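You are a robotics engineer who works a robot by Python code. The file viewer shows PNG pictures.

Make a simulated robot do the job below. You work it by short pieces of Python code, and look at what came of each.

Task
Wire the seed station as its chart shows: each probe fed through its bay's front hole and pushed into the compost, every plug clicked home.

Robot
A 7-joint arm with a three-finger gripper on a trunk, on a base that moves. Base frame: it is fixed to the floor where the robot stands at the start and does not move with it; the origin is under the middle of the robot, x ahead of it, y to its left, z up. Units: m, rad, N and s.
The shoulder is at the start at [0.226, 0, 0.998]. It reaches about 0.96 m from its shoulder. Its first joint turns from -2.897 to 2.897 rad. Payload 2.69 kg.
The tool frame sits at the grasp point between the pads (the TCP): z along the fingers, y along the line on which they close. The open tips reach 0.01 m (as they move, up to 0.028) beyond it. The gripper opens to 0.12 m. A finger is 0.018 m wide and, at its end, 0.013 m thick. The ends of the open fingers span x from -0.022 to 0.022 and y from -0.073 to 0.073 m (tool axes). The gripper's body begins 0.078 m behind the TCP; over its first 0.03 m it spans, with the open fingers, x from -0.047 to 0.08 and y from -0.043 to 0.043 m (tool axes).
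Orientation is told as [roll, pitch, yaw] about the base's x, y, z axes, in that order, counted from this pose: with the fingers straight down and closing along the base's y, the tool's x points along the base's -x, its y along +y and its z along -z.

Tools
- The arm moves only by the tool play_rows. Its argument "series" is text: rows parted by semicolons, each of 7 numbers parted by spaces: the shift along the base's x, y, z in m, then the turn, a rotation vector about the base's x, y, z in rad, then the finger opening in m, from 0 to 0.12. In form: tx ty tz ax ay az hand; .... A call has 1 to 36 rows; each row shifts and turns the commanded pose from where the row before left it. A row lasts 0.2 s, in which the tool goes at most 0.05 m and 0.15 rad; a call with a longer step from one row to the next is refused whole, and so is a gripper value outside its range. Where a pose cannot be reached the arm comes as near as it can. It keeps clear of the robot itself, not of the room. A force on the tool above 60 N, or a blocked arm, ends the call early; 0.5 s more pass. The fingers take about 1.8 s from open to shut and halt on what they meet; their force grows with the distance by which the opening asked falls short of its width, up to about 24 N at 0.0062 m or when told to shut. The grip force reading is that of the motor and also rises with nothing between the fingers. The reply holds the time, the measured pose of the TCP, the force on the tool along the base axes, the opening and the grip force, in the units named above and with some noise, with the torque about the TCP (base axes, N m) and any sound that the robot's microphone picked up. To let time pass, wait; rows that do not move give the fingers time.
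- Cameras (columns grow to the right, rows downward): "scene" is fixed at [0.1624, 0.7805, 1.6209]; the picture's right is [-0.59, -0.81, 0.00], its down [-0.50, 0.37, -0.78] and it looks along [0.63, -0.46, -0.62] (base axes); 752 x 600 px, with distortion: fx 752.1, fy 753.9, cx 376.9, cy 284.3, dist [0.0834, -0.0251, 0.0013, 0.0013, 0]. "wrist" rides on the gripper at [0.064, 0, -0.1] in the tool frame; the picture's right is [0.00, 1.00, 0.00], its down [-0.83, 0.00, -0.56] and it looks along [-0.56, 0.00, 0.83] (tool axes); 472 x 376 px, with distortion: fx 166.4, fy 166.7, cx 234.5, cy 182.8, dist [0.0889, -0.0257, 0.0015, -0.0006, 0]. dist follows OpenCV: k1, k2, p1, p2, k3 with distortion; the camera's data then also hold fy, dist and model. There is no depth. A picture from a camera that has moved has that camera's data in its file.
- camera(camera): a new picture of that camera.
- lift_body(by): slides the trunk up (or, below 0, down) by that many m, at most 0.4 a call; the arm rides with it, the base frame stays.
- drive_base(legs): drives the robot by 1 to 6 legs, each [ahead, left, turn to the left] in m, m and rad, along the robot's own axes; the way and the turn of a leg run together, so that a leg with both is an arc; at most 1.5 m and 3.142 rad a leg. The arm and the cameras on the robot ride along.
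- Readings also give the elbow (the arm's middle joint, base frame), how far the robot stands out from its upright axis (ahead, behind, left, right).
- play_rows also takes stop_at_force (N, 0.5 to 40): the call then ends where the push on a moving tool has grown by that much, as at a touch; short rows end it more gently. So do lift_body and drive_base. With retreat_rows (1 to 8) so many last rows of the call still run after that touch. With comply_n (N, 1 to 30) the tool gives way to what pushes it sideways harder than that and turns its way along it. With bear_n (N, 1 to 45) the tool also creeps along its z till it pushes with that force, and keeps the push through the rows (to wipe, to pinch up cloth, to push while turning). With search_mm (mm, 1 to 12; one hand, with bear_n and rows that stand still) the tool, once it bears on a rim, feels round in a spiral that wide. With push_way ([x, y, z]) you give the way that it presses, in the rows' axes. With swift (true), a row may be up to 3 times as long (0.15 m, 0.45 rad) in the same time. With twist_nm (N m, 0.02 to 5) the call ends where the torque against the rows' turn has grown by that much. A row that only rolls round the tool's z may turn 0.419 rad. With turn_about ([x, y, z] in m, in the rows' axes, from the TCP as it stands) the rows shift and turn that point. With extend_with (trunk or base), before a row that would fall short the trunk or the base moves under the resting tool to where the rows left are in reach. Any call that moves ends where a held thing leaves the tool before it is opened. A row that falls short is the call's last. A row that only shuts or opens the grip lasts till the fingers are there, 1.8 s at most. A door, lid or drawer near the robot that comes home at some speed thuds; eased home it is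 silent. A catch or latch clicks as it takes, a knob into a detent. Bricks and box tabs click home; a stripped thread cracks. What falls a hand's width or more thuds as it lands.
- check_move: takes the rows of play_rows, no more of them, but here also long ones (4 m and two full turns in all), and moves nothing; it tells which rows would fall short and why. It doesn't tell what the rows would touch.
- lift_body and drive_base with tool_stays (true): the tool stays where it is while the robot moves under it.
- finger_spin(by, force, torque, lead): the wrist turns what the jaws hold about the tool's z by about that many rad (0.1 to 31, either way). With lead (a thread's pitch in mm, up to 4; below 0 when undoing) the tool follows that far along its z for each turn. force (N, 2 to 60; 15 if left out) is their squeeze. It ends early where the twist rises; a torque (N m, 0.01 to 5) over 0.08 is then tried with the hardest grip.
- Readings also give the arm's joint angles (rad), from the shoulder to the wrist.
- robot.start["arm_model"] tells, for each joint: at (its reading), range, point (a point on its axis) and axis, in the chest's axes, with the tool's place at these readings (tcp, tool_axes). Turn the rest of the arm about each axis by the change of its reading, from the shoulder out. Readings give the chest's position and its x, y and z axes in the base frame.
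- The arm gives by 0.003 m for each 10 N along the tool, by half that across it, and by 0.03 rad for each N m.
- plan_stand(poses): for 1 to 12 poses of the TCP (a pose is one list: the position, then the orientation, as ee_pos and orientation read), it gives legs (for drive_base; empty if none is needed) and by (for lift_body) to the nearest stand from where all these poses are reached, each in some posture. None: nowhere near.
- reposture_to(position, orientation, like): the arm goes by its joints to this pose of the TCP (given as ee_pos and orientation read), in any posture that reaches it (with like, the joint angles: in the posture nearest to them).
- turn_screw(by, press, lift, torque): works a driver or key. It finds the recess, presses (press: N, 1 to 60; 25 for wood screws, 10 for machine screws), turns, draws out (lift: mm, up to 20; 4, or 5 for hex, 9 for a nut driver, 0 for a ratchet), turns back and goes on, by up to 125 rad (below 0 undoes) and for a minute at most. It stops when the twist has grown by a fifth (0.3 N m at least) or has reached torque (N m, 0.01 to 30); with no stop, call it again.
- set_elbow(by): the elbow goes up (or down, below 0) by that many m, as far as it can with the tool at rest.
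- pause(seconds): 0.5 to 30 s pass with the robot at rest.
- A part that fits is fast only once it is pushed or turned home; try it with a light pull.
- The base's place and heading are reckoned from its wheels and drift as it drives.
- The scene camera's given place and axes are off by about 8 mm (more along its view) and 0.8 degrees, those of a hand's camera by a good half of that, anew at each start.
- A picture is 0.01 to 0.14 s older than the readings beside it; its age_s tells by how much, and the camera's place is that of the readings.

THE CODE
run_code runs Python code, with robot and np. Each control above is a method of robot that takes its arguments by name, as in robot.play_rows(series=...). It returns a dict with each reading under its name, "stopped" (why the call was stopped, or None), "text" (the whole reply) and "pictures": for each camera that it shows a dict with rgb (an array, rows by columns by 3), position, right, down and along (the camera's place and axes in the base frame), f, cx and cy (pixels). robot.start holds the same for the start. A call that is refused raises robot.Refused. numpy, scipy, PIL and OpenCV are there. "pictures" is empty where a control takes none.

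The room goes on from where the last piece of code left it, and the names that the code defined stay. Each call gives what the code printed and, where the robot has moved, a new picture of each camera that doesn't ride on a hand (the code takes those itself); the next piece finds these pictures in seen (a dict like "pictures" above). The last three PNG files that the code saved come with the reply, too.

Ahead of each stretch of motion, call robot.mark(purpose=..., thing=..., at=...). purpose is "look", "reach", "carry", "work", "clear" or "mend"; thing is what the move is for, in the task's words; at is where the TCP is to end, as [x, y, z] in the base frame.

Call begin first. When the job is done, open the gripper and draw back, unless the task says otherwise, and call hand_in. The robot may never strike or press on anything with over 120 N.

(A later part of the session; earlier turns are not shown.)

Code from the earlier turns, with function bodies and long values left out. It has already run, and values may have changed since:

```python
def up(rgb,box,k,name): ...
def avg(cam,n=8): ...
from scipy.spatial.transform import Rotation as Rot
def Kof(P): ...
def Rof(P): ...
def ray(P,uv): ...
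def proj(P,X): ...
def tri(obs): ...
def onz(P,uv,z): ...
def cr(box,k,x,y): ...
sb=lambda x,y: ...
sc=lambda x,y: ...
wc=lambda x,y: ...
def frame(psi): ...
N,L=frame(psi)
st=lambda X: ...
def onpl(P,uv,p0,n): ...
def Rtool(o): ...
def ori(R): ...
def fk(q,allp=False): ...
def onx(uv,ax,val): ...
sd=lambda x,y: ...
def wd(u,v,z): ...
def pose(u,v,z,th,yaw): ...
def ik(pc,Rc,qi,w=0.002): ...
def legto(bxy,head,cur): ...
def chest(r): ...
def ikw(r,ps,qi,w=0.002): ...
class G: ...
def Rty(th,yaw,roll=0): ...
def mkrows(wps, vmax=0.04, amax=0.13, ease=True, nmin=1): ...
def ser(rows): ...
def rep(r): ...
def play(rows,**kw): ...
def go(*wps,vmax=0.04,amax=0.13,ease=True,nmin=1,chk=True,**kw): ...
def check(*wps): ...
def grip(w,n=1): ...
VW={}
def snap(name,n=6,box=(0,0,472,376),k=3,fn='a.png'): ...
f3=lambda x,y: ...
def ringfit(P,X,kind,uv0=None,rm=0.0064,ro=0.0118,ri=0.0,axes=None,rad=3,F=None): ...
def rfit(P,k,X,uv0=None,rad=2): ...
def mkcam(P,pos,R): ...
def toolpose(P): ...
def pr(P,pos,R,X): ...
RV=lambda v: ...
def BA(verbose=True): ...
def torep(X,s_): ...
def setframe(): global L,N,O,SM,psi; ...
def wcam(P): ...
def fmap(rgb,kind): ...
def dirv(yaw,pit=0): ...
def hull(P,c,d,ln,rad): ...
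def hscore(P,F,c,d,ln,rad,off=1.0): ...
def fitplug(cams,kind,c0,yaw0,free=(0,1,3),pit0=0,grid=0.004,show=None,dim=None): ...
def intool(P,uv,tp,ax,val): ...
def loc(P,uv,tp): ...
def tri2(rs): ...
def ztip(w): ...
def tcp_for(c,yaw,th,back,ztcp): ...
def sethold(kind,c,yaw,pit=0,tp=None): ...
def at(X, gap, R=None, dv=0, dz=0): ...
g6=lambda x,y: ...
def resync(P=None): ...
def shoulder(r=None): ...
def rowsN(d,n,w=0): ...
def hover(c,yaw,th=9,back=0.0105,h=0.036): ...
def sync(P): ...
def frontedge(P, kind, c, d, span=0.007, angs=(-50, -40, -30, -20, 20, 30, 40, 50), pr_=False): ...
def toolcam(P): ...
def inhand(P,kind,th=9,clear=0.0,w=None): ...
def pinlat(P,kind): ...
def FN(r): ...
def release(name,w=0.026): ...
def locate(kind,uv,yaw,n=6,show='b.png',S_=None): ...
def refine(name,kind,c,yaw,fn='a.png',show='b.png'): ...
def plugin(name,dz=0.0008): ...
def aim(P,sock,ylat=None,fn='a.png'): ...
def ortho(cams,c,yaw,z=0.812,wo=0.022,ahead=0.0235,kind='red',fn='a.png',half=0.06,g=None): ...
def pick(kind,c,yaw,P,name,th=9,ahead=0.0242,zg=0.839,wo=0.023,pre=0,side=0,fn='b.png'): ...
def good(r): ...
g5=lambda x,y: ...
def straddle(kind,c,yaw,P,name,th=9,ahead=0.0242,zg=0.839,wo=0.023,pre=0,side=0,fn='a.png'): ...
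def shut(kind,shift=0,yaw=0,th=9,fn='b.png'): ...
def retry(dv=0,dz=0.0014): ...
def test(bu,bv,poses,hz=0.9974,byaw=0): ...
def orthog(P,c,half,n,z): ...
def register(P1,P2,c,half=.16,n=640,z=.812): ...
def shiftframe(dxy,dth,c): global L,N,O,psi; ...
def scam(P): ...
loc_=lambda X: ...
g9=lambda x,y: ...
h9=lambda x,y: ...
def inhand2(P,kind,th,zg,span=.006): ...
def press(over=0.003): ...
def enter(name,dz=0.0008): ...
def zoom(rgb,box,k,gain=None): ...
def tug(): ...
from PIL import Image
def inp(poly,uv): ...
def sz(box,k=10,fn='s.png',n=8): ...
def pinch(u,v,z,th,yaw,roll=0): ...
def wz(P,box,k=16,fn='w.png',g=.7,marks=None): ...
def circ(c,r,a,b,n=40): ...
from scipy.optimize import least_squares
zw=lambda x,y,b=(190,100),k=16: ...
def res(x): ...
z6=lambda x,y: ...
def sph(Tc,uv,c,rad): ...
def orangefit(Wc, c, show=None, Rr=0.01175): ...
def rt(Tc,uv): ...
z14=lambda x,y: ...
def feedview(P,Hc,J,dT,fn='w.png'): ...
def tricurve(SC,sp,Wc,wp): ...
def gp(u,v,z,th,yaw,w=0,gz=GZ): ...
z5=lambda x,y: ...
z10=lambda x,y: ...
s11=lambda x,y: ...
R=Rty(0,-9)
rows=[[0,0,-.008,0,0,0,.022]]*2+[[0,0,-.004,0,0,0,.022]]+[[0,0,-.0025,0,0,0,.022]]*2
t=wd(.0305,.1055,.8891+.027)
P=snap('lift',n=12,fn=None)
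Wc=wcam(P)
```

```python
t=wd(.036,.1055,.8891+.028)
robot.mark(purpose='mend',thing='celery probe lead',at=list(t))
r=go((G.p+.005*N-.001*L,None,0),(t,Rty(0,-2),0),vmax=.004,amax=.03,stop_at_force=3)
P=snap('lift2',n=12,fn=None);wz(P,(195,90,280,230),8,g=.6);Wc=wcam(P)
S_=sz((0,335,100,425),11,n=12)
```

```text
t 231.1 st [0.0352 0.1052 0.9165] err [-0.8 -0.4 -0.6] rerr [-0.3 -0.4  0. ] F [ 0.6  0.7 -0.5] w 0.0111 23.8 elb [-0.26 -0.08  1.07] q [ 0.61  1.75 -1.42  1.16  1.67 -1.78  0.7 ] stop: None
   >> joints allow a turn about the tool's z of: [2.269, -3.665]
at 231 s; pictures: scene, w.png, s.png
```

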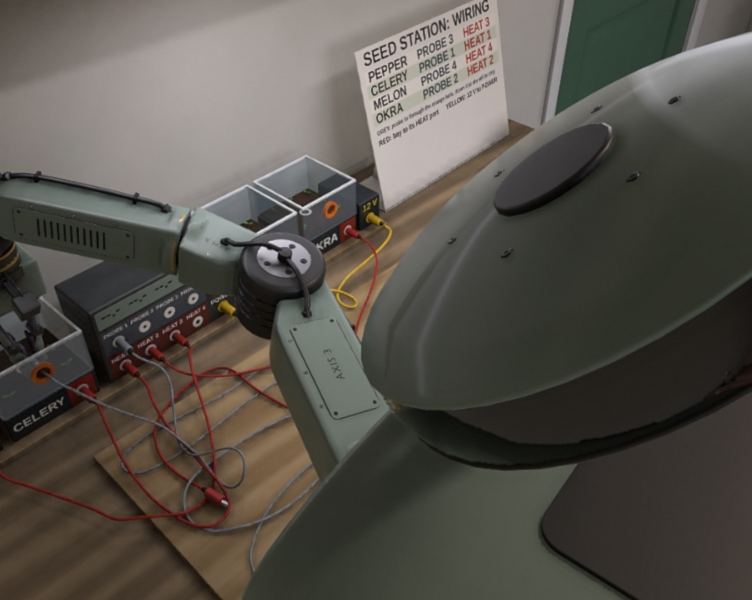

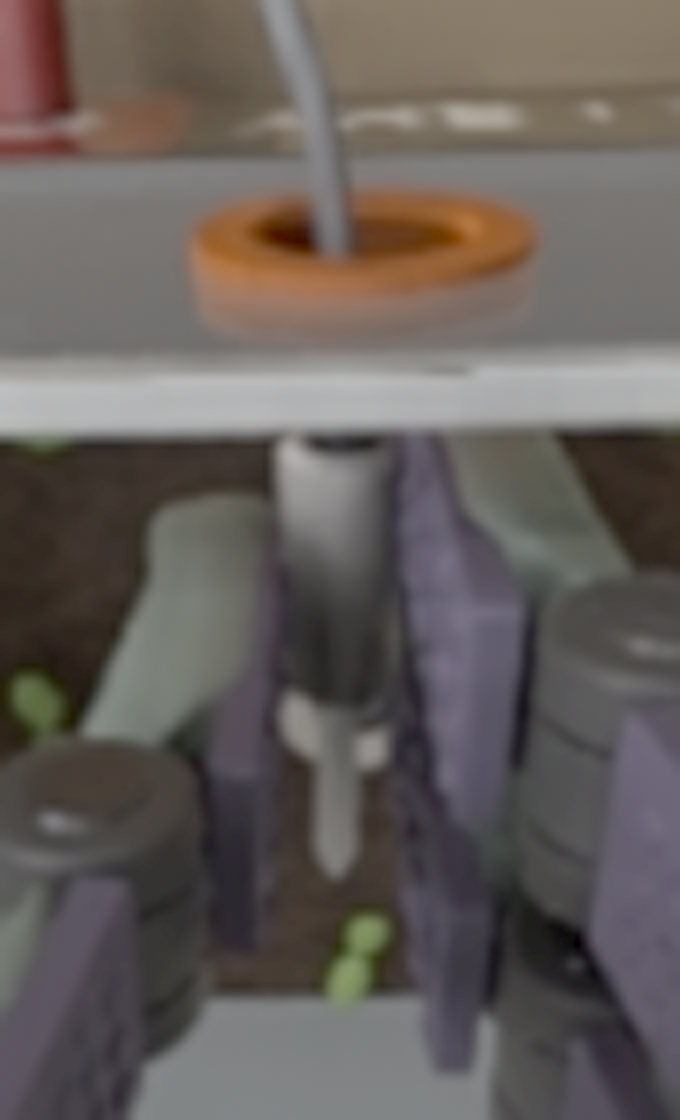

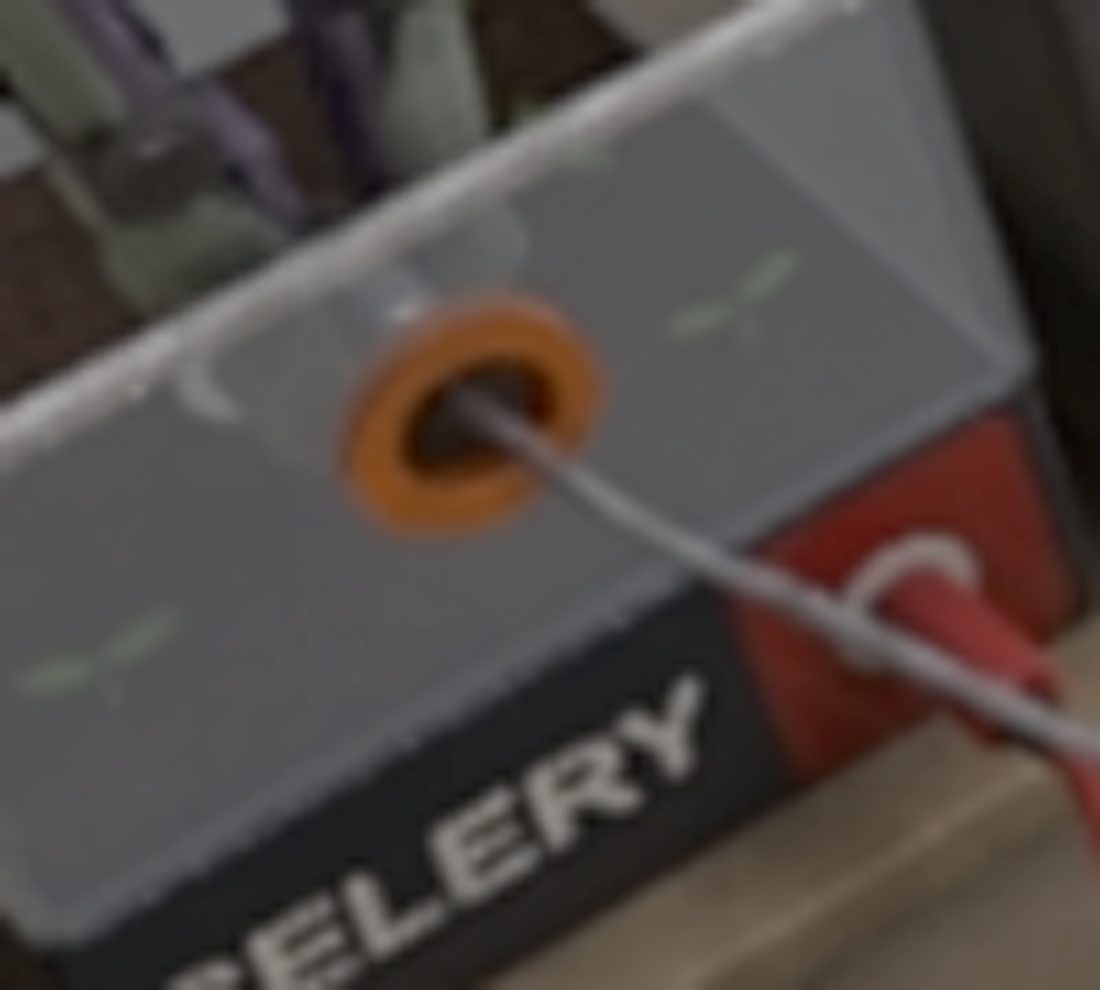

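```python
Tc=toolcam(P);z8=lambda x,y:zw(x,y,(195,90),8)
def onzt(Tc,uv,z): o,d=rt(Tc,uv);return o+d*(z-o[2])/d[2]
for za,zt_ in ((.0195,.0235),(.0215,.0235),(.022,.022)):
    print((onzt(Tc,z8(335,440),za-.001-.0057)*1e3).round(1),(onzt(Tc,z8(335,708),za+.001-.0057)*1e3).round(1),(onzt(Tc,z8(335,882),zt_)*1e3).round(1))
PV=np.array([.002,0,.0205])
def pv(u,v,z,th,yaw=0):
    R=Rty(th,yaw);return wd(u,v,z)-R@PV,R,0
for a in (pv(.086,.106,.889,0),pv(.093,.106,.915,5),pv(.096,.106,.924,45)): check(a)
```

```text
[20.4 -1.5 12.8] [-7.8 -1.  14.8] [-36.9  -0.3  23.5]
[19.7 -1.5 14.8] [-9.  -0.9 16.8] [-36.9  -0.3  23.5]
[19.5 -1.5 15.3] [-9.3 -0.9 17.3] [-35.7  -0.3  22. ]
3 every row is in reach
4 every row is in reach
8 every row is in reach
at 231 s; pictures: scene
```

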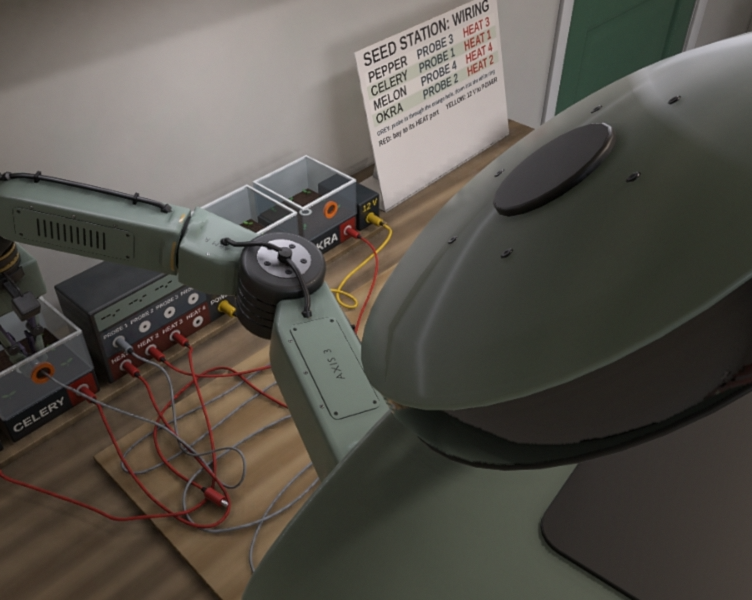

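```python
def tri2(cams,uvs):
    A=np.zeros((3,3));b=np.zeros(3)
    for C,q in zip(cams,uvs):
        o,d=rt(C,q);M=np.eye(3)-np.outer(d,d);A+=M;b+=M@o
    return np.linalg.solve(A,b)
print('seedling',st(tri2([wcam(VW['top']),wcam(VW['pre']),wcam(VW['lift2'])],[z10(420,890),z10(508,1000),z8(368,935)])))
robot.mark(purpose='work',thing='celery probe',at=list(wd(.085,.106,.914)))
r=go((wd(.056,.1058,.9165),Rty(0,-1),0),(wd(.078,.106,.914),Rty(0,0),0),vmax=.012)
r=play([list(.0022*N)+[0,0,0,0]]*5,stop_at_force=2.5)
P=snap('wall',n=12,fn=None);wz(P,(195,60,280,230),7,g=.6);Wc=wcam(P)
S_=sz((0,335,100,425),9,n=8)
```

```text
seedling [0.1039 0.1071 0.866 ]
t 232.6 st [0.0766 0.105  0.9129] err [-1.1 -1.3 -1.1] rerr [-0.1 -0.1  0.1] F [-0.4  0.1 -0.1] w 0.0111 23.5 elb [-0.25 -0.03  1.07] q [ 0.47  1.75 -1.44  0.88  1.62 -1.78  0.51] stop: None
   >> joints allow a turn about the tool's z of: [2.443, -3.491]
t 234.1 st [0.0891 0.1064 0.9129] err [-0.   0.5 -1.1] rerr [-0.1 -0.3  0.1] F [0.3 0.3 0.5] w 0.0111 23.8 elb [-0.24 -0.02  1.07] q [ 0.42  1.75 -1.44  0.78  1.61 -1.79  0.46] stop: None
   >> joints allow a turn about the tool's z of: [2.443, -3.316]
at 234 s; pictures: scene, w.png, s.png
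```

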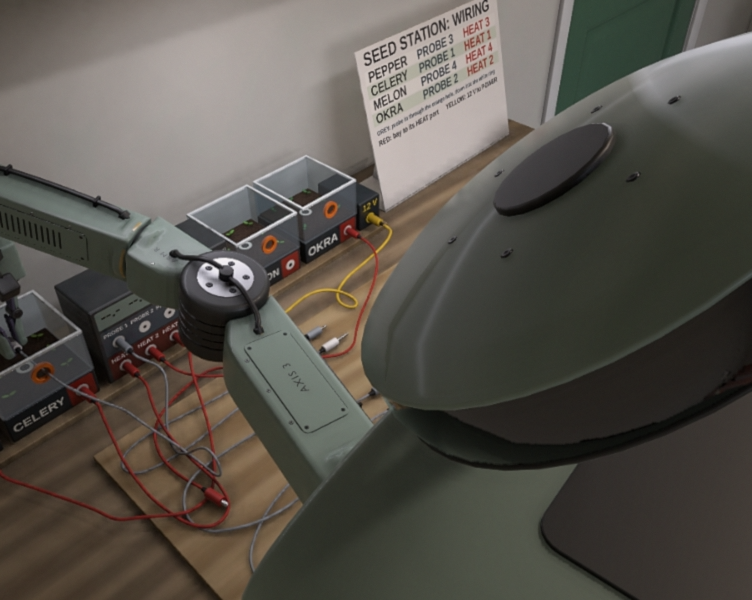

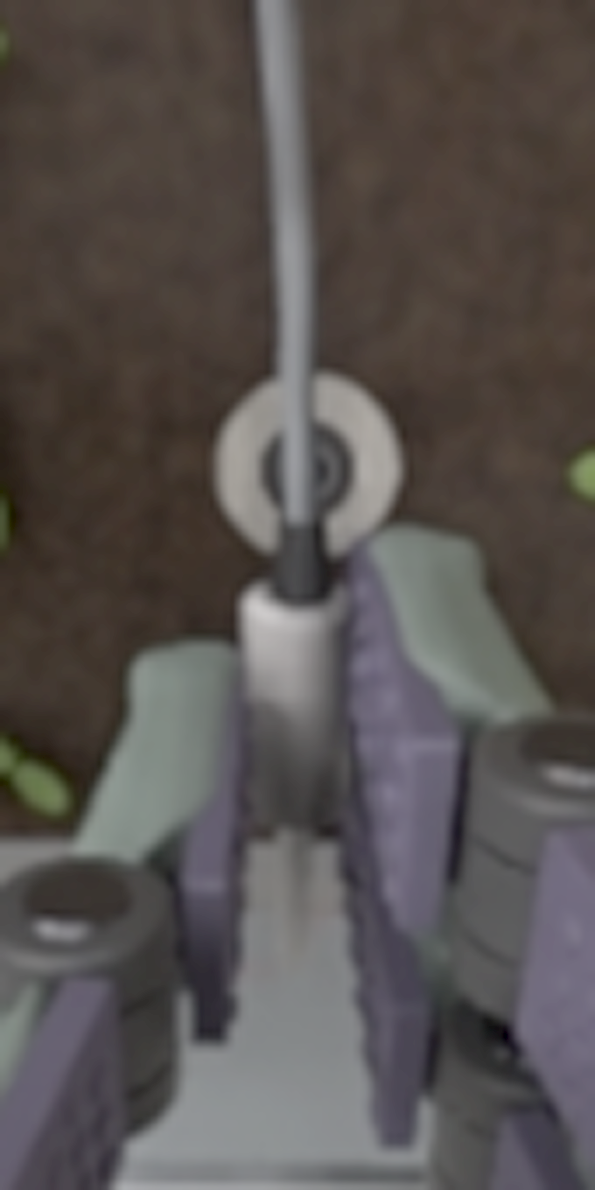

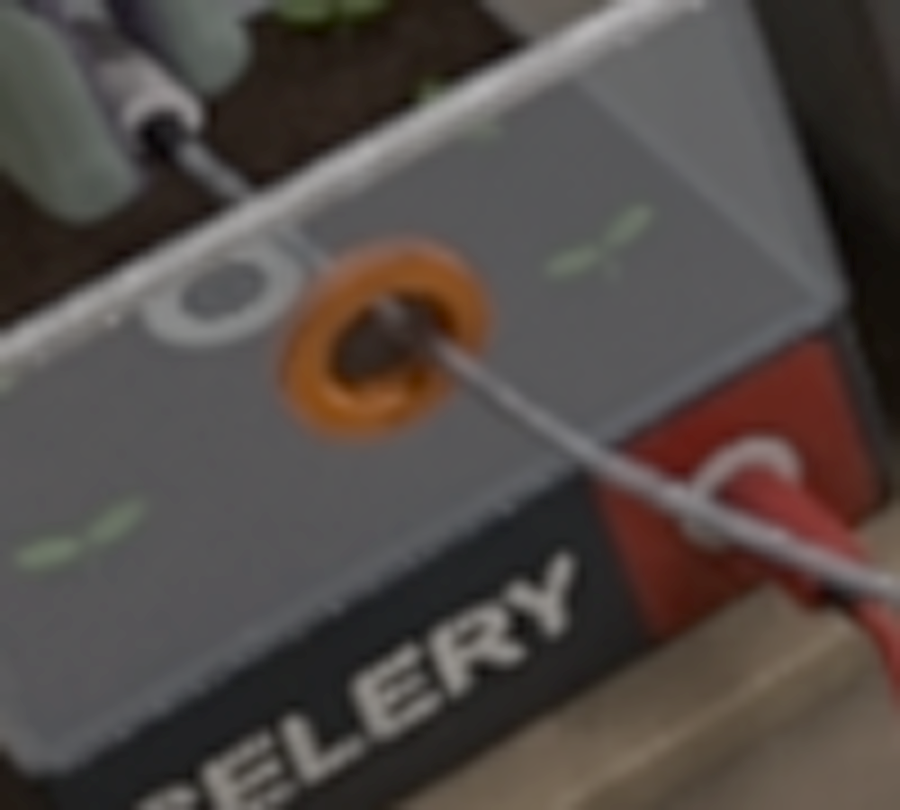

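```python
z7=lambda x,y:zw(x,y,(195,60),7)
print('white ring',st(onz(Wc,z7(309,468),.8618)),'wall foot',st(onz(Wc,z7(150,838),.861)),'rim',st(onz(Wc,z7(250,1172),.9265)))
print('wall foot tri', [st(onz(wcam(VW['top']),z10(300,952),z)) for z in (.858,.861)],[st(onz(Wc,z7(150,838),z)) for z in (.858,.861)])
a_=wz(VW['lift2'],(222,160,252,210),16,fn=None,g=.8);b_=wz(P,(222,160,252,210),16,fn=None,g=1.0)
b2=np.clip((b_.astype(float)-b_[600:,200:280].mean())*4+128,0,255).astype(np.uint8)
Image.fromarray(np.hstack([a_,b_,b2])).save('w.png');up(P['rgb'],(0,0,472,376),2,'a.png')
```

```text
white ring [0.0677 0.1064 0.8618] wall foot [0.1229 0.0837 0.861 ] rim [0.1225 0.0999 0.9265]
wall foot tri [array([0.1244, 0.0871, 0.858 ]), array([0.1218, 0.0873, 0.861 ])] [array([0.1248, 0.0833, 0.858 ]), array([0.1229, 0.0837, 0.861 ])]
at 234 s; pictures: w.png, a.png
```

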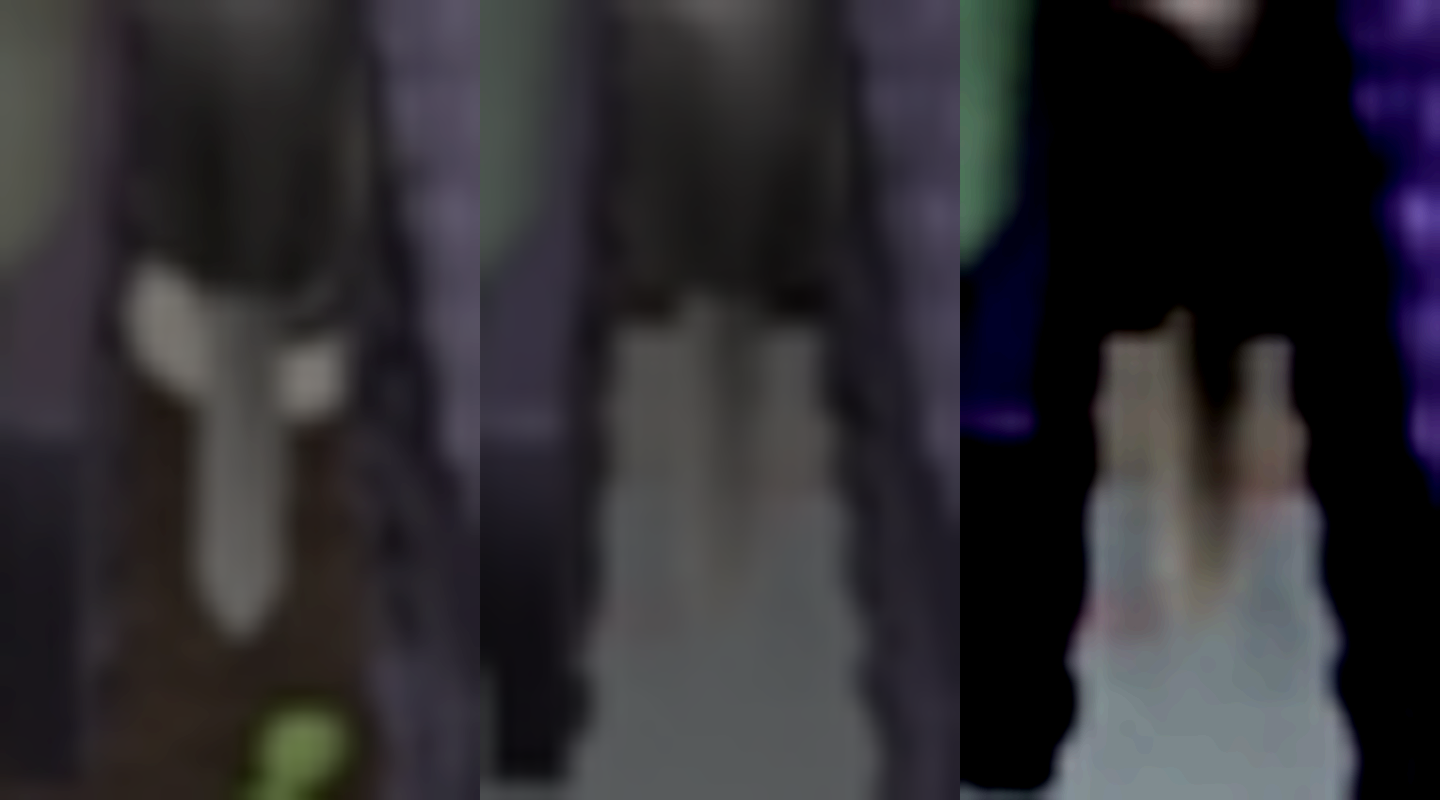

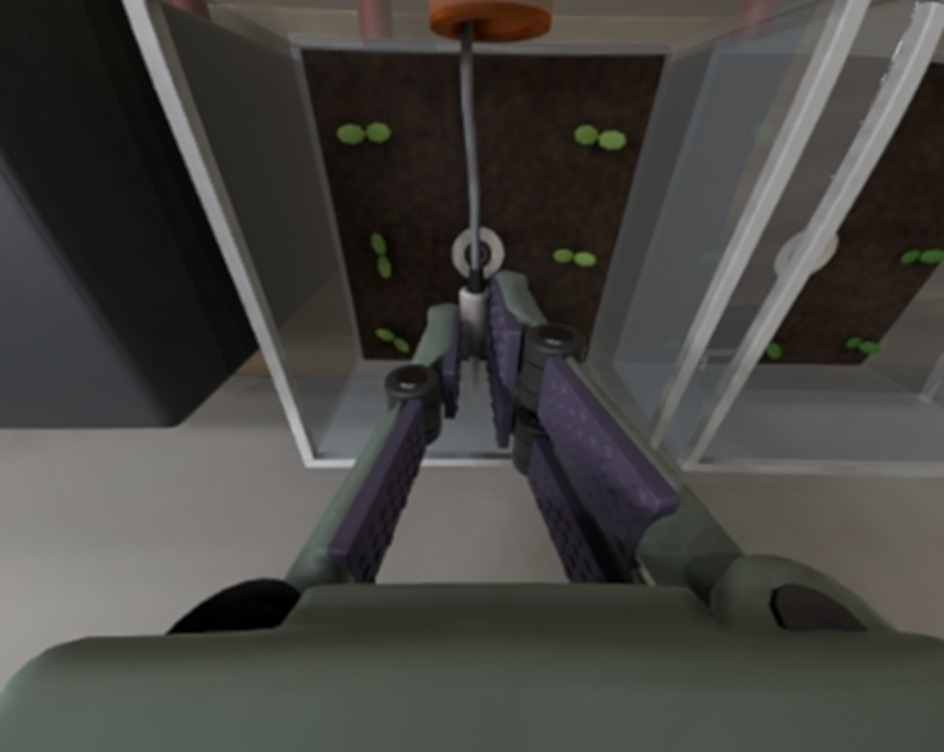

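```python
r=play([list(.0016*N)+[0,0,0,0]]*4,stop_at_force=2.5)
P=snap('wall2',n=12,fn=None);wz(P,(215,130,260,215),12,g=.8)
```

```text
t 235.2 st [0.0896 0.1045 0.9132] err [0. 0. 0.] rerr [0. 0. 0.] F [-1.1 -0.3 -0.9] w 0.0111 24.0 elb [-0.24 -0.02  1.07] q [ 0.42  1.75 -1.44  0.78  1.6  -1.79  0.46] stop: stopped in row 3: the force on the tool changed by as much as was asked; the commanded pose now lies on the row's line, as far along as the tool got
   >> joints allow a turn about the tool's z of: [2.443, -3.316]
   >> stopped in row 3: the force on the tool changed by as much as was asked; the commanded pose now lies on the row's line, as far along as the tool got
at 235 s; pictures: scene, w.png
```

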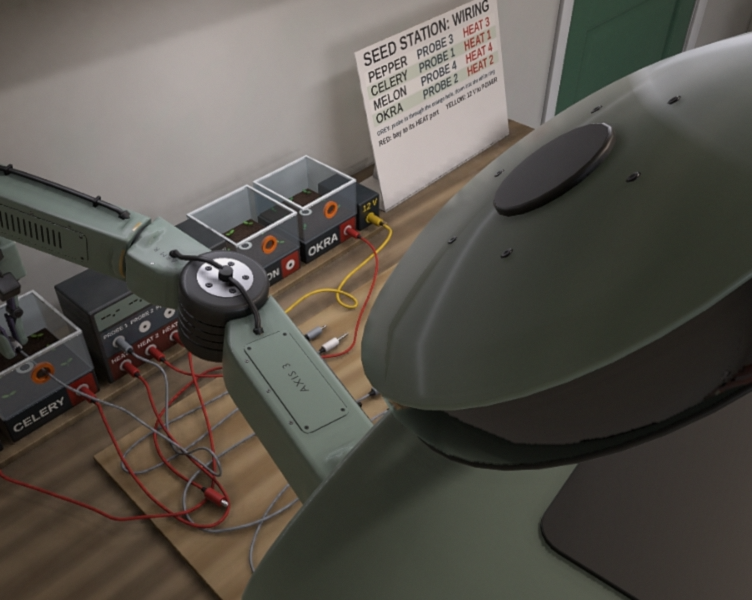

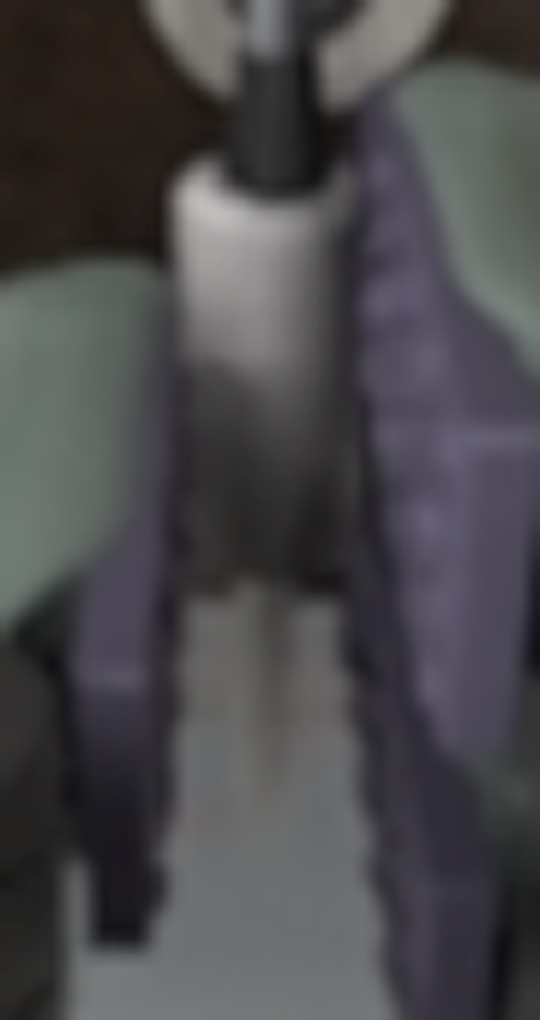

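```python
def arcrows(wps):
    rows=[];p,R=G.p.copy(),G.R.copy()
    for t,Rn,w in wps:
        rows.append(np.r_[t-p,Rot.from_matrix(Rn@R.T).as_rotvec(),w]);p,R=t,Rn
    return np.array(rows)
p0=st(G.p+G.R@PV);Lp=.036;f0=np.radians(6);uw=p0[0]+Lp*np.cos(f0)+.0003;print(p0,uw)
wps=[]
for i,s in enumerate(np.arange(.003,.0241,.003)):
    f=np.arcsin((Lp*np.sin(f0)+s*.725)/Lp);wps.append(pv(uw-Lp*np.cos(f)+.0017,p0[1]+.001,p0[2]+s,8*(s/.024)**2))
robot.mark(purpose='work',thing='celery probe',at=list(wps[-1][0]))
r=play(arcrows(wps),stop_at_force=26)
P=snap('piv1',n=12,fn=None);wz(P,(215,130,260,215),12,g=.8)
```

```text
[0.0877 0.1044 0.8927] 0.12378401099249814
t 237.2 st [0.0898 0.1065 0.9348] err [-5.8 -0.1 -2.5] rerr [-0.6  1.7  0.3] F [-16.9   0.2  -4. ] w 0.0111 23.7 elb [-0.25 -0.05  1.08] q [ 0.5   1.77 -1.41  0.93  1.58 -1.73  0.53] stop: None
   >> joints allow a turn about the tool's z of: [2.443, -3.491]
at 237 s; pictures: scene, w.png
```

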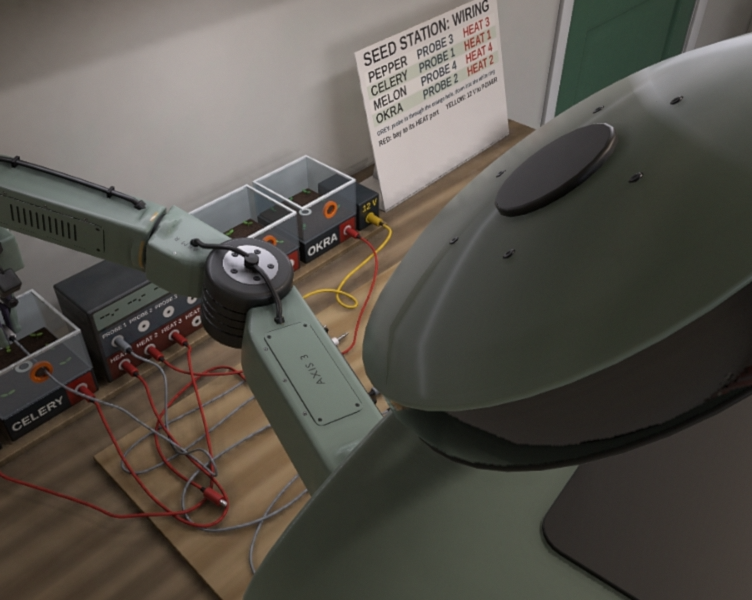

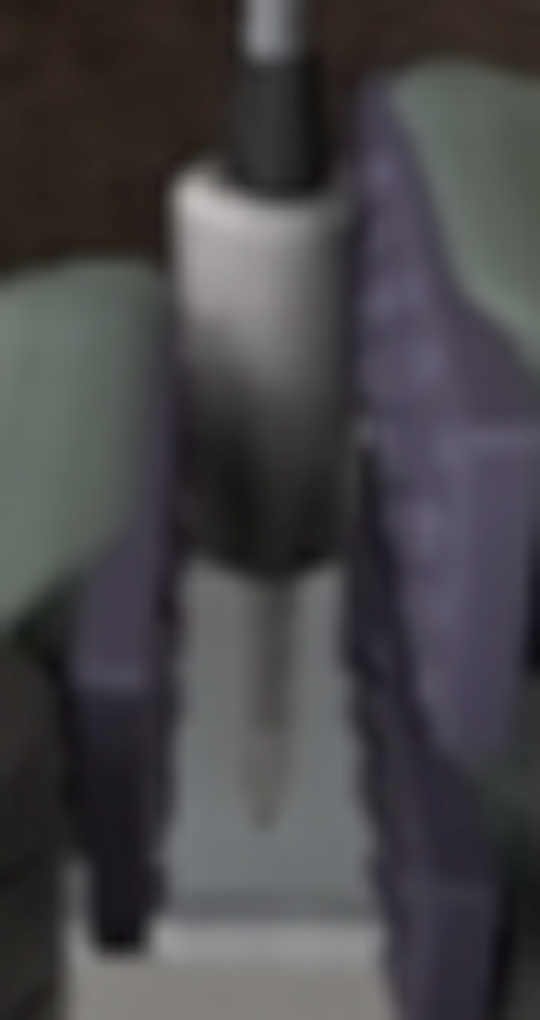

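```python
Ww=wcam(VW['wall'])
for q in ((652,440),(828,20),(662,445),(858,20)): print('left rim',st(onz(Ww,np.array(q)/2-.25,.9265)))
for q in ((590,355),(665,58),(363,358),(302,52)): print('compost corner',st(onz(Ww,np.array(q)/2-.25,.861)))
ZT=.9265-.010
def sidepose(f,th,vw,u,yaw,zT,gap=0,Lp=.036):
    s=np.sign(yaw);return pv(u,vw-s*(Lp*np.cos(np.radians(f))+gap),zT+Lp*np.sin(np.radians(f)),th,yaw)
a=pv(.072,.112,.925,-4,25);b=sidepose(36,-30,.165,.058,90,ZT,.006)
check(a,b,sidepose(57,-9,.165,.058,90,ZT+.003),sidepose(78,12,.165,.058,90,ZT+.005))
```

```text
left rim [0.1138 0.1665 0.9265]
left rim [0.011  0.1638 0.9265]
left rim [0.1162 0.1706 0.9265]
left rim [0.0107 0.1692 0.9265]
compost corner [0.1197 0.1667 0.861 ]
compost corner [0.0071 0.1652 0.861 ]
compost corner [0.1226 0.0474 0.861 ]
compost corner [0.0072 0.0485 0.861 ]
21 every row is in reach
at 237 s; pictures: scene
```

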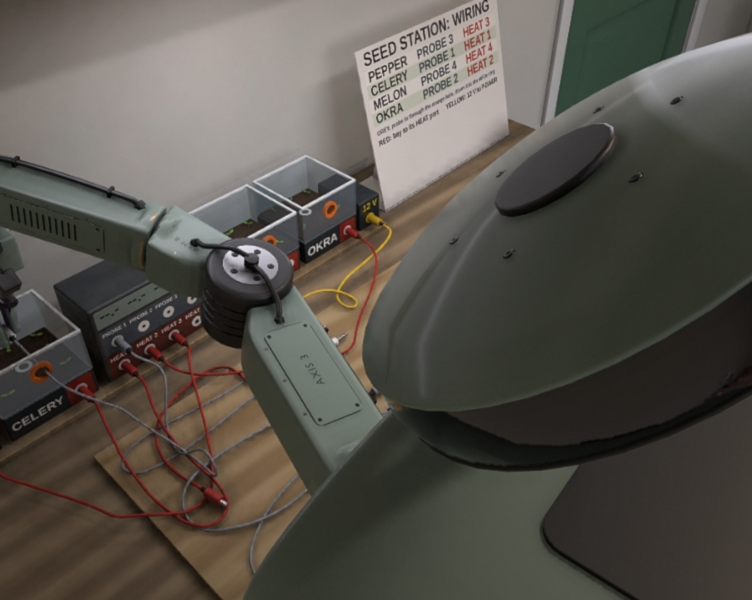

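```python
VWALL=.1655
a0=pv(.082,.106,.918,4,2);a=pv(.068,.112,.927,-8,35);b=sidepose(36,-30,VWALL,.058,90,ZT,.006,.0355)
robot.mark(purpose='work',thing='celery probe',at=list(b[0]))
r=go(a0,a,b,vmax=.015,amax=.13)
r=play([list(.002*L)+[0,0,0,0]]*5,stop_at_force=2.5)
P=snap('side',n=10,fn=None);wz(P,(205,110,270,230),9,g=.8)
S_=sz((0,290,110,410),8,n=8)
p_,R_=toolpose(P);print('pivot',st(p_+R_@PV))
```

```text
t 240.8 st [0.0566 0.1436 0.9546] err [-1.5  0.6  0.5] rerr [-0.1  0.  -0.1] F [-0.2 -1.2  0.2] w 0.0111 24.3 elb [-0.24  0.07  1.1 ] q [ 0.18  1.86 -1.69  0.77  1.42 -2.01 -1.02] stop: None
   >> joints allow a turn about the tool's z of: [4.014, -1.92]
t 242.2 st [0.057  0.1479 0.9538] err [0. 0. 0.] rerr [0. 0. 0.] F [-1.  -1.6 -0.7] w 0.0111 24.2 elb [-0.24  0.07  1.1 ] q [ 0.17  1.86 -1.69  0.77  1.41 -2.01 -1.02] stop: stopped in row 4: the force on the tool changed by as much as was asked; the commanded pose now lies on the row's line, as far along as the tool got
   >> joints allow a turn about the tool's z of: [4.014, -1.92]
   >> stopped in row 4: the force on the tool changed by as much as was asked; the commanded pose now lies on the row's line, as far along as the tool got
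pivot [0.0576 0.135  0.9376]
at 242 s; pictures: scene, w.png, s.png
```

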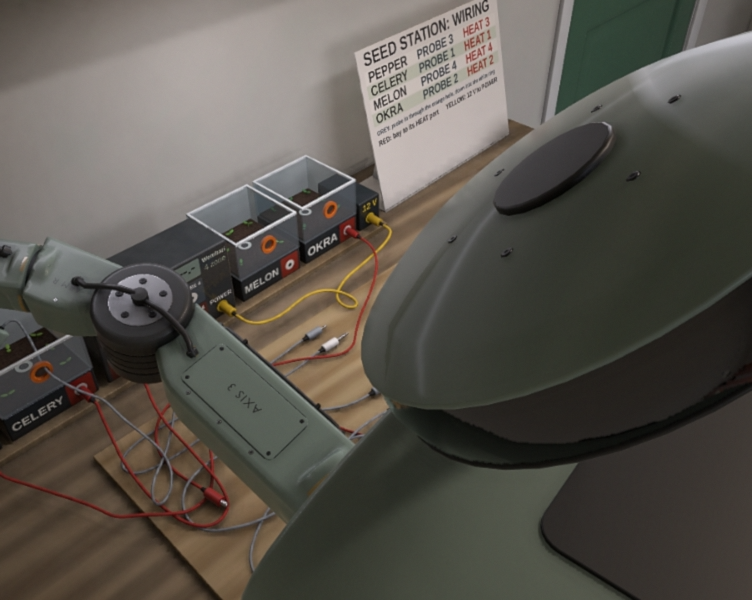

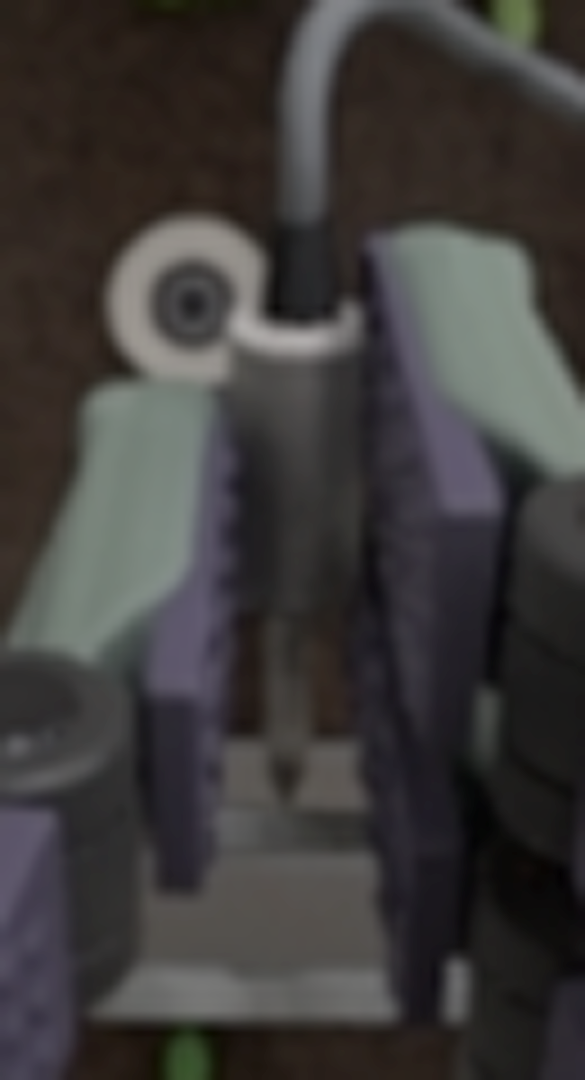

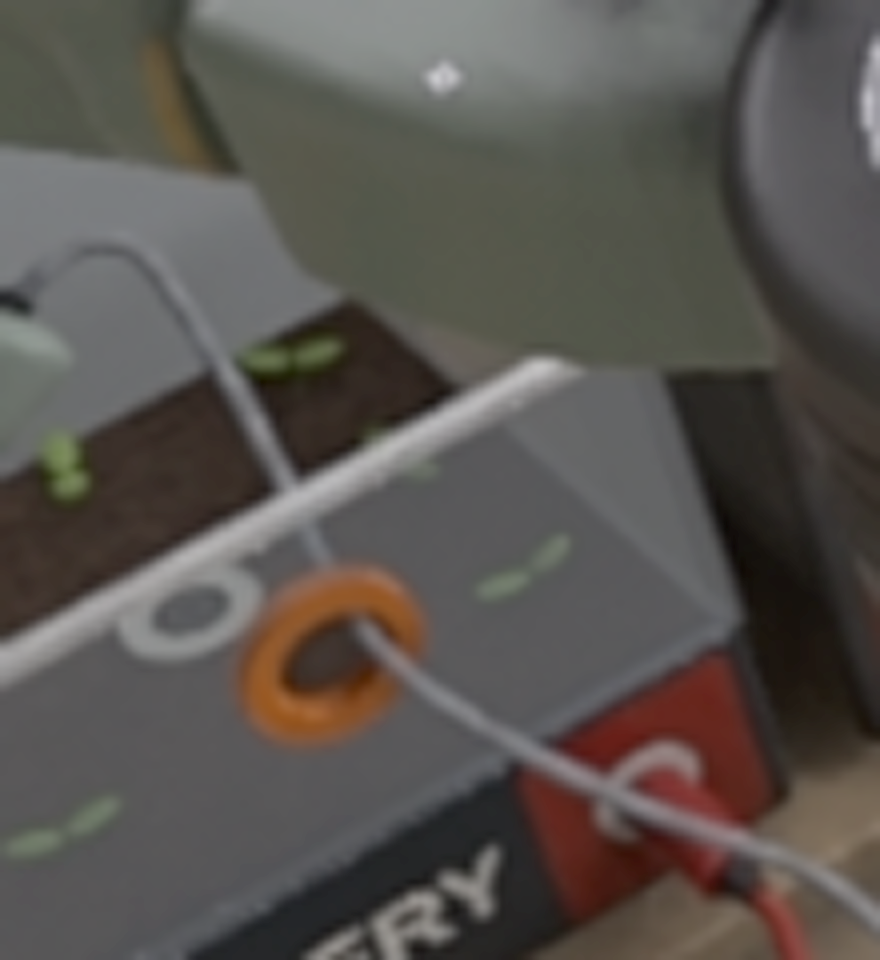

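```python
p0=st(G.p+G.R@PV);vw=p0[1]+.036*np.cos(np.radians(36))+.0005;zT0=p0[2]-.036*np.sin(np.radians(36));print(vw,zT0)
wps=[sidepose(f,th,vw+.0015,.058,90,zT0+dz) for f,th,dz in ((39,-28,.0005),(43,-25,.001),(47,-21,.0015),(51,-17,.002),(55,-13,.0025),(59,-9,.003),(62,-6,.003))]
robot.mark(purpose='work',thing='celery probe',at=list(wps[-1][0]))
r=play(arcrows(wps),stop_at_force=24)
P=snap('piv2',n=10,fn=None);wz(P,(205,110,270,230),9,g=.8)
p_,R_=toolpose(P);print('pivot',st(p_+R_@PV))
```

```text
0.16537494673787254 0.915975385392521
t 244.1 st [0.059  0.152  0.9713] err [ 1.4 -1.8  0.4] rerr [-0.4  0.  -0.3] F [ 0.2 -4.5 -1.3] w 0.0111 23.9 elb [-0.24  0.01  1.1 ] q [ 0.34  1.84 -1.43  0.82  1.58 -1.92 -0.99] stop: None
   >> joints allow a turn about the tool's z of: [4.014, -1.92]
pivot [0.0596 0.1469 0.9513]
at 244 s; pictures: scene, w.png
```

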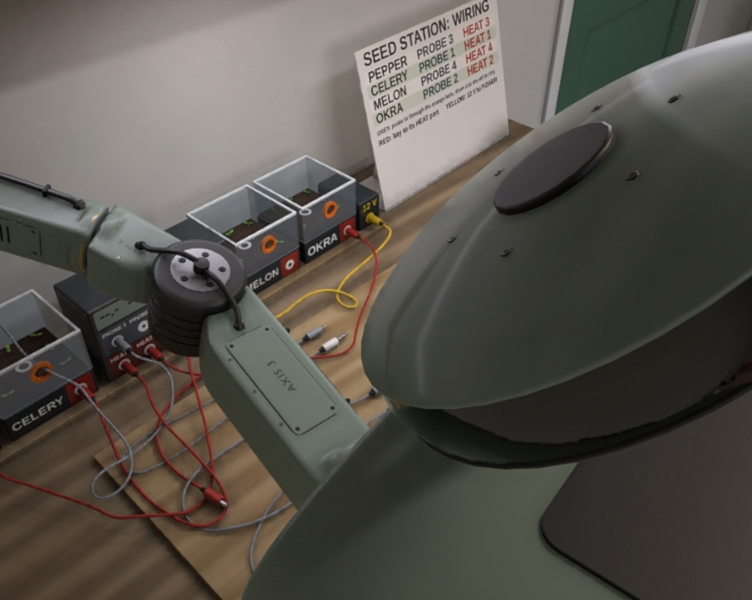

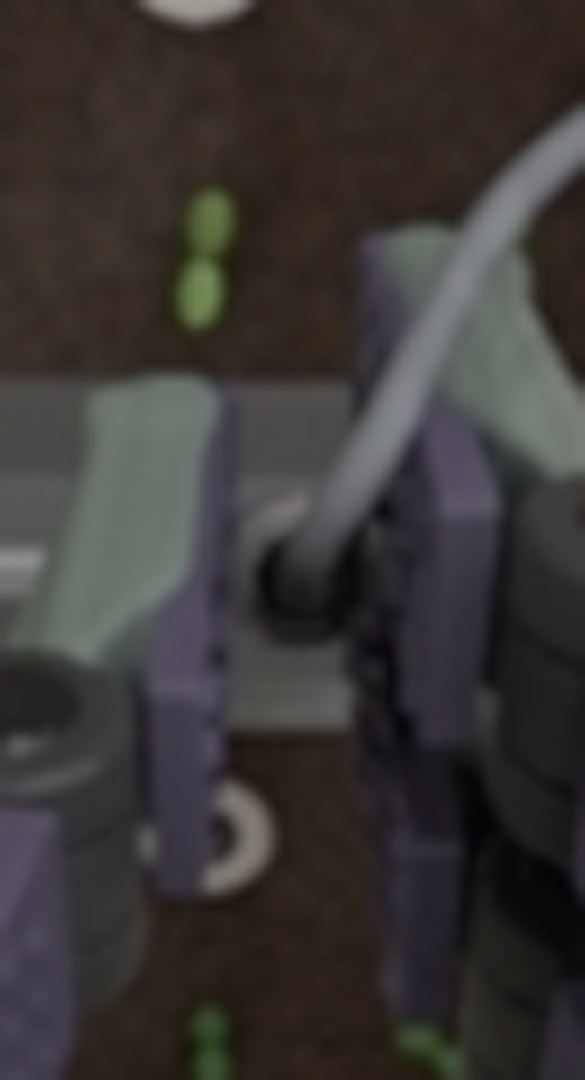

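```python
wps=[sidepose(f,th,vw+pl,.058,90,zT0+dz) for f,th,dz,pl in ((66,-2,.0032,.0012),(70,3,.0034,.0008),(74,8,.0036,.0004),(77,11,.0038,.0002),(78,12,.0038,0))]
robot.mark(purpose='work',thing='celery probe',at=list(wps[-1][0]))
r=play(arcrows(wps),stop_at_force=15)
P=snap('piv3',n=10,fn=None);wz(P,(205,110,270,230),9,g=.8)
p_,R_=toolpose(P);print('pivot',st(p_+R_@PV))
```

```text
t 245.4 st [0.0576 0.1541 0.9764] err [-0.1 -1.5  0.9] rerr [-0.1 -0.3  0.1] F [ 0.7 -2.7  1.8] w 0.0111 24.0 elb [-0.25 -0.04  1.08] q [ 0.47  1.78 -1.29  0.9   1.74 -1.81 -0.98] stop: None
   >> joints allow a turn about the tool's z of: [4.014, -1.92]
pivot [0.0585 0.1562 0.9561]
at 246 s; pictures: scene, w.png
```

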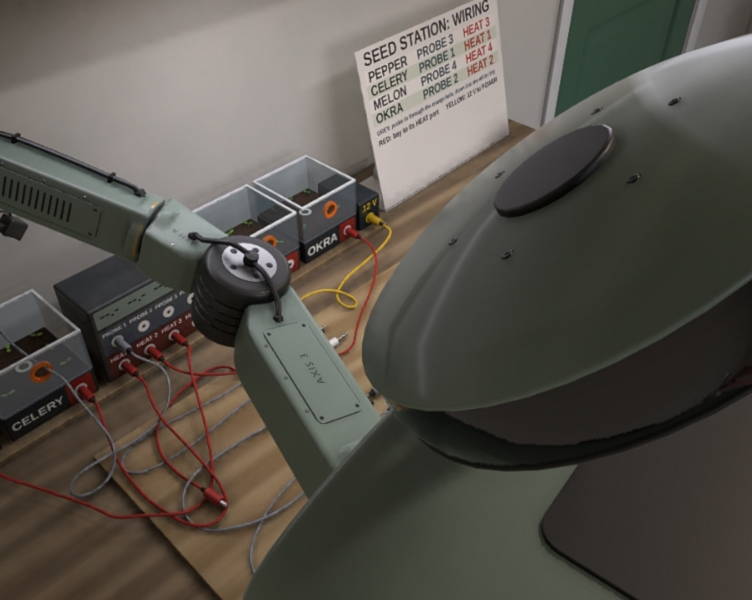

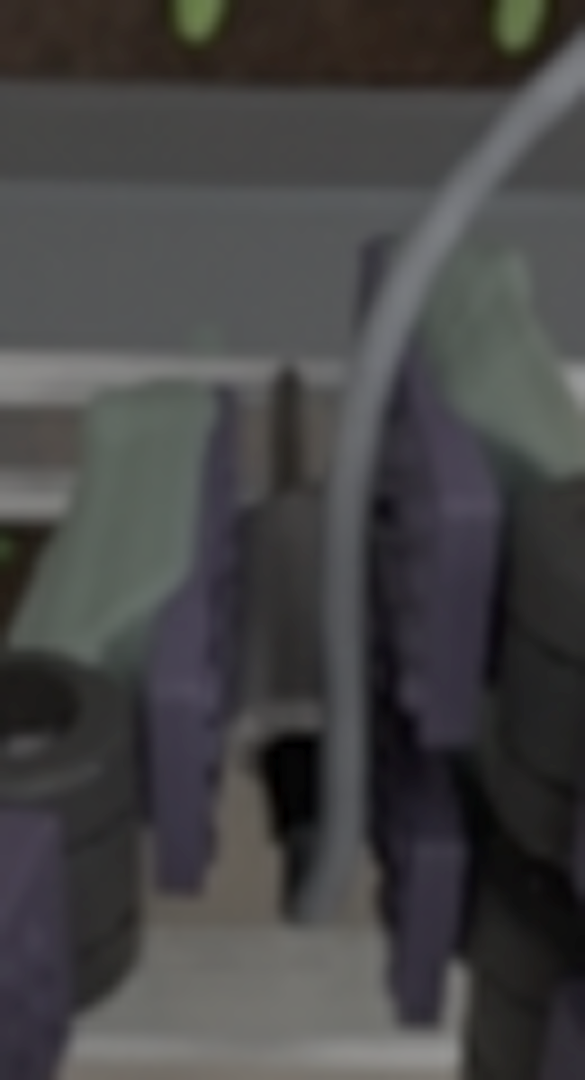

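```python
P=snap('piv3',n=24,fn=None);wz(P,(225,145,255,215),16,g=.55)
Tc=toolcam(P);p_,R_=toolpose(P)
z9=lambda x,y:zw(x,y,(205,110),9)
def fitv(Tc,utip,ush,urear,extra=None,Lpin=.0245,Lb=.026,x0=(.003,.056,88)):
    def model(x):
        g=np.radians(x[2]);d=np.array([-np.cos(g),0,np.sin(g)]);n=np.array([np.sin(g),0,np.cos(g)]);T=np.array([x[0],-.001,x[1]])
        return T,d,np.array([T,T-d*Lpin+n*.00575,T-d*(Lpin+Lb)+n*.00575])
    def res(x):
        T,d,X=model(x);q=proj(Tc,X);r=[q[0,1]-utip,q[1,1]-ush,q[2,1]-urear]
        if extra: r+=list(extra(T,d))
        return r
    o=least_squares(res,x0,x_scale=[.001,.001,1]);T,d,X=model(o.x);print('tip',(T*1e3).round(1),'gamma',o.x[2].round(1),'x at pads',round((T-d*(T[2]-.02)/d[2])[0]*1e3,1),'res',np.round(o.fun,2));return T,d
for Lpin in (.024,.026):
    fitv(Tc,z9(288,366)[1],z9(288,490)[1],z9(288,705)[1],Lpin=Lpin)
    fitv(Tc,z9(288,366)[1],z9(288,490)[1],z9(288,705)[1],extra=lambda T,d:[(st(p_+R_@(T-d*.002))[1]+.002-.1653)*1000],Lpin=Lpin)
```

```text
tip [-3.8 -1.  61.7] gamma 110.4 x at pads -19.3 res [ 0. -0.  0.]
tip [ 0.9 -1.  49.7] gamma 105.7 x at pads -7.4 res [ 0.23 -0.6   0.31  0.07]
tip [-0.9 -1.  54.7] gamma 105.2 x at pads -10.3 res [0. 0. 0.]
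tip [ 1.  -1.  49.9] gamma 103.5 x at pads -6.2 res [ 0.09 -0.24  0.13  0.03]
at 246 s; pictures: w.png
```

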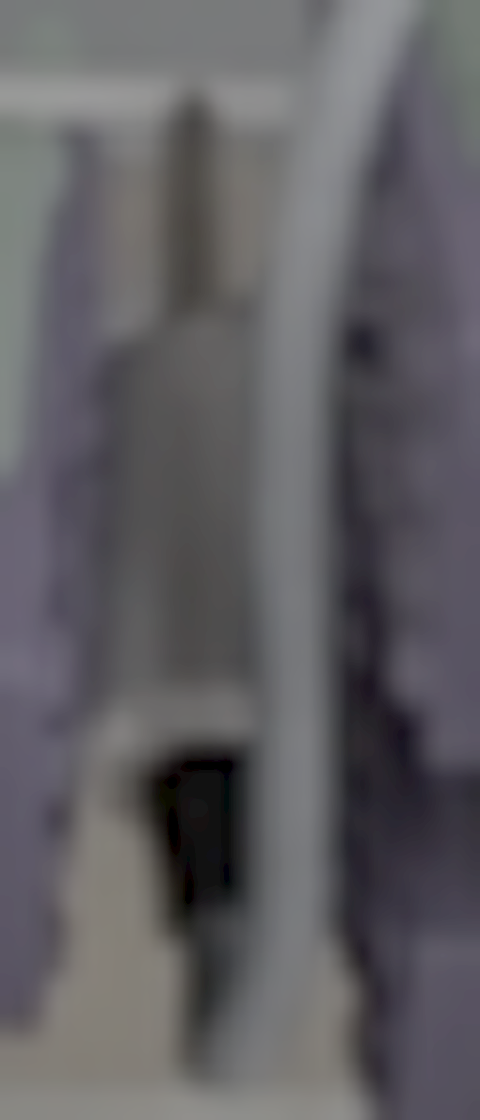

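```python
T,d=fitv(Tc,z9(288,366)[1],z9(288,490)[1],z9(288,705)[1],extra=lambda T,d:[(st(p_+R_@(T-d*.002))[1]+.002-.1653)*1000],Lpin=.025)
T[1]=onzt(Tc,zw(192,90,(225,145),16),T[2])[1];print(T,onzt(Tc,zw(205,850,(225,145),16),-.003))
gam=np.degrees(np.arctan2(d[2],-d[0]))
RG=np.array([.0665,.106,.8618])
def over(RG,h,R,T=None):
    T=G.T if T is None else T
    rd=R@(T-G.mp);rd/=np.linalg.norm(rd)
    return wd(*RG)+rd*h/rd[2]-R@T,R,0
G.T=T;Rp=Rty(gam-90,25)
b=over(RG,.011,Rp);a=(G.p-.012*L+[0,0,-.003],Rty(12,80),0);m=(b[0]+[0,0,.028]+.008*L,Rty(13,42),0)
print(st(b[0]));check(a,m,b)
robot.mark(purpose='carry',thing='celery probe',at=list(b[0]))
r=go(a,m,b,vmax=.015,amax=.13)
P=snap('aimw',n=16,fn=None);Wc=wcam(P)
wz(P,(215,125,265,215),13,g=.7,marks=[proj(Wc,circ(wd(*RG),.0052,N,L)),proj(toolcam(P),np.array([T,T-d*.025]))])
```

```text
tip [ 1.  -1.  49.8] gamma 104.6 x at pads -6.8 res [ 0.16 -0.42  0.22  0.05]
[ 0.001  -0.0004  0.0498] [-0.0133 -0.0005 -0.003 ]
[0.0485 0.0976 0.9212]
11 every row is in reach
t 248.2 st [0.0489 0.0981 0.9219] err [0.3 0.5 0.7] rerr [ 0.5 -0.1  0.1] F [ 0.4 -0.2  0.7] w 0.0111 23.9 elb [-0.29 -0.13  1.06] q [ 0.77  1.72 -1.36  1.38  1.61 -1.56  0.28] stop: None
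   >> joints allow a turn about the tool's z of: [2.618, -3.142]
at 248 s; pictures: scene, w.png
```

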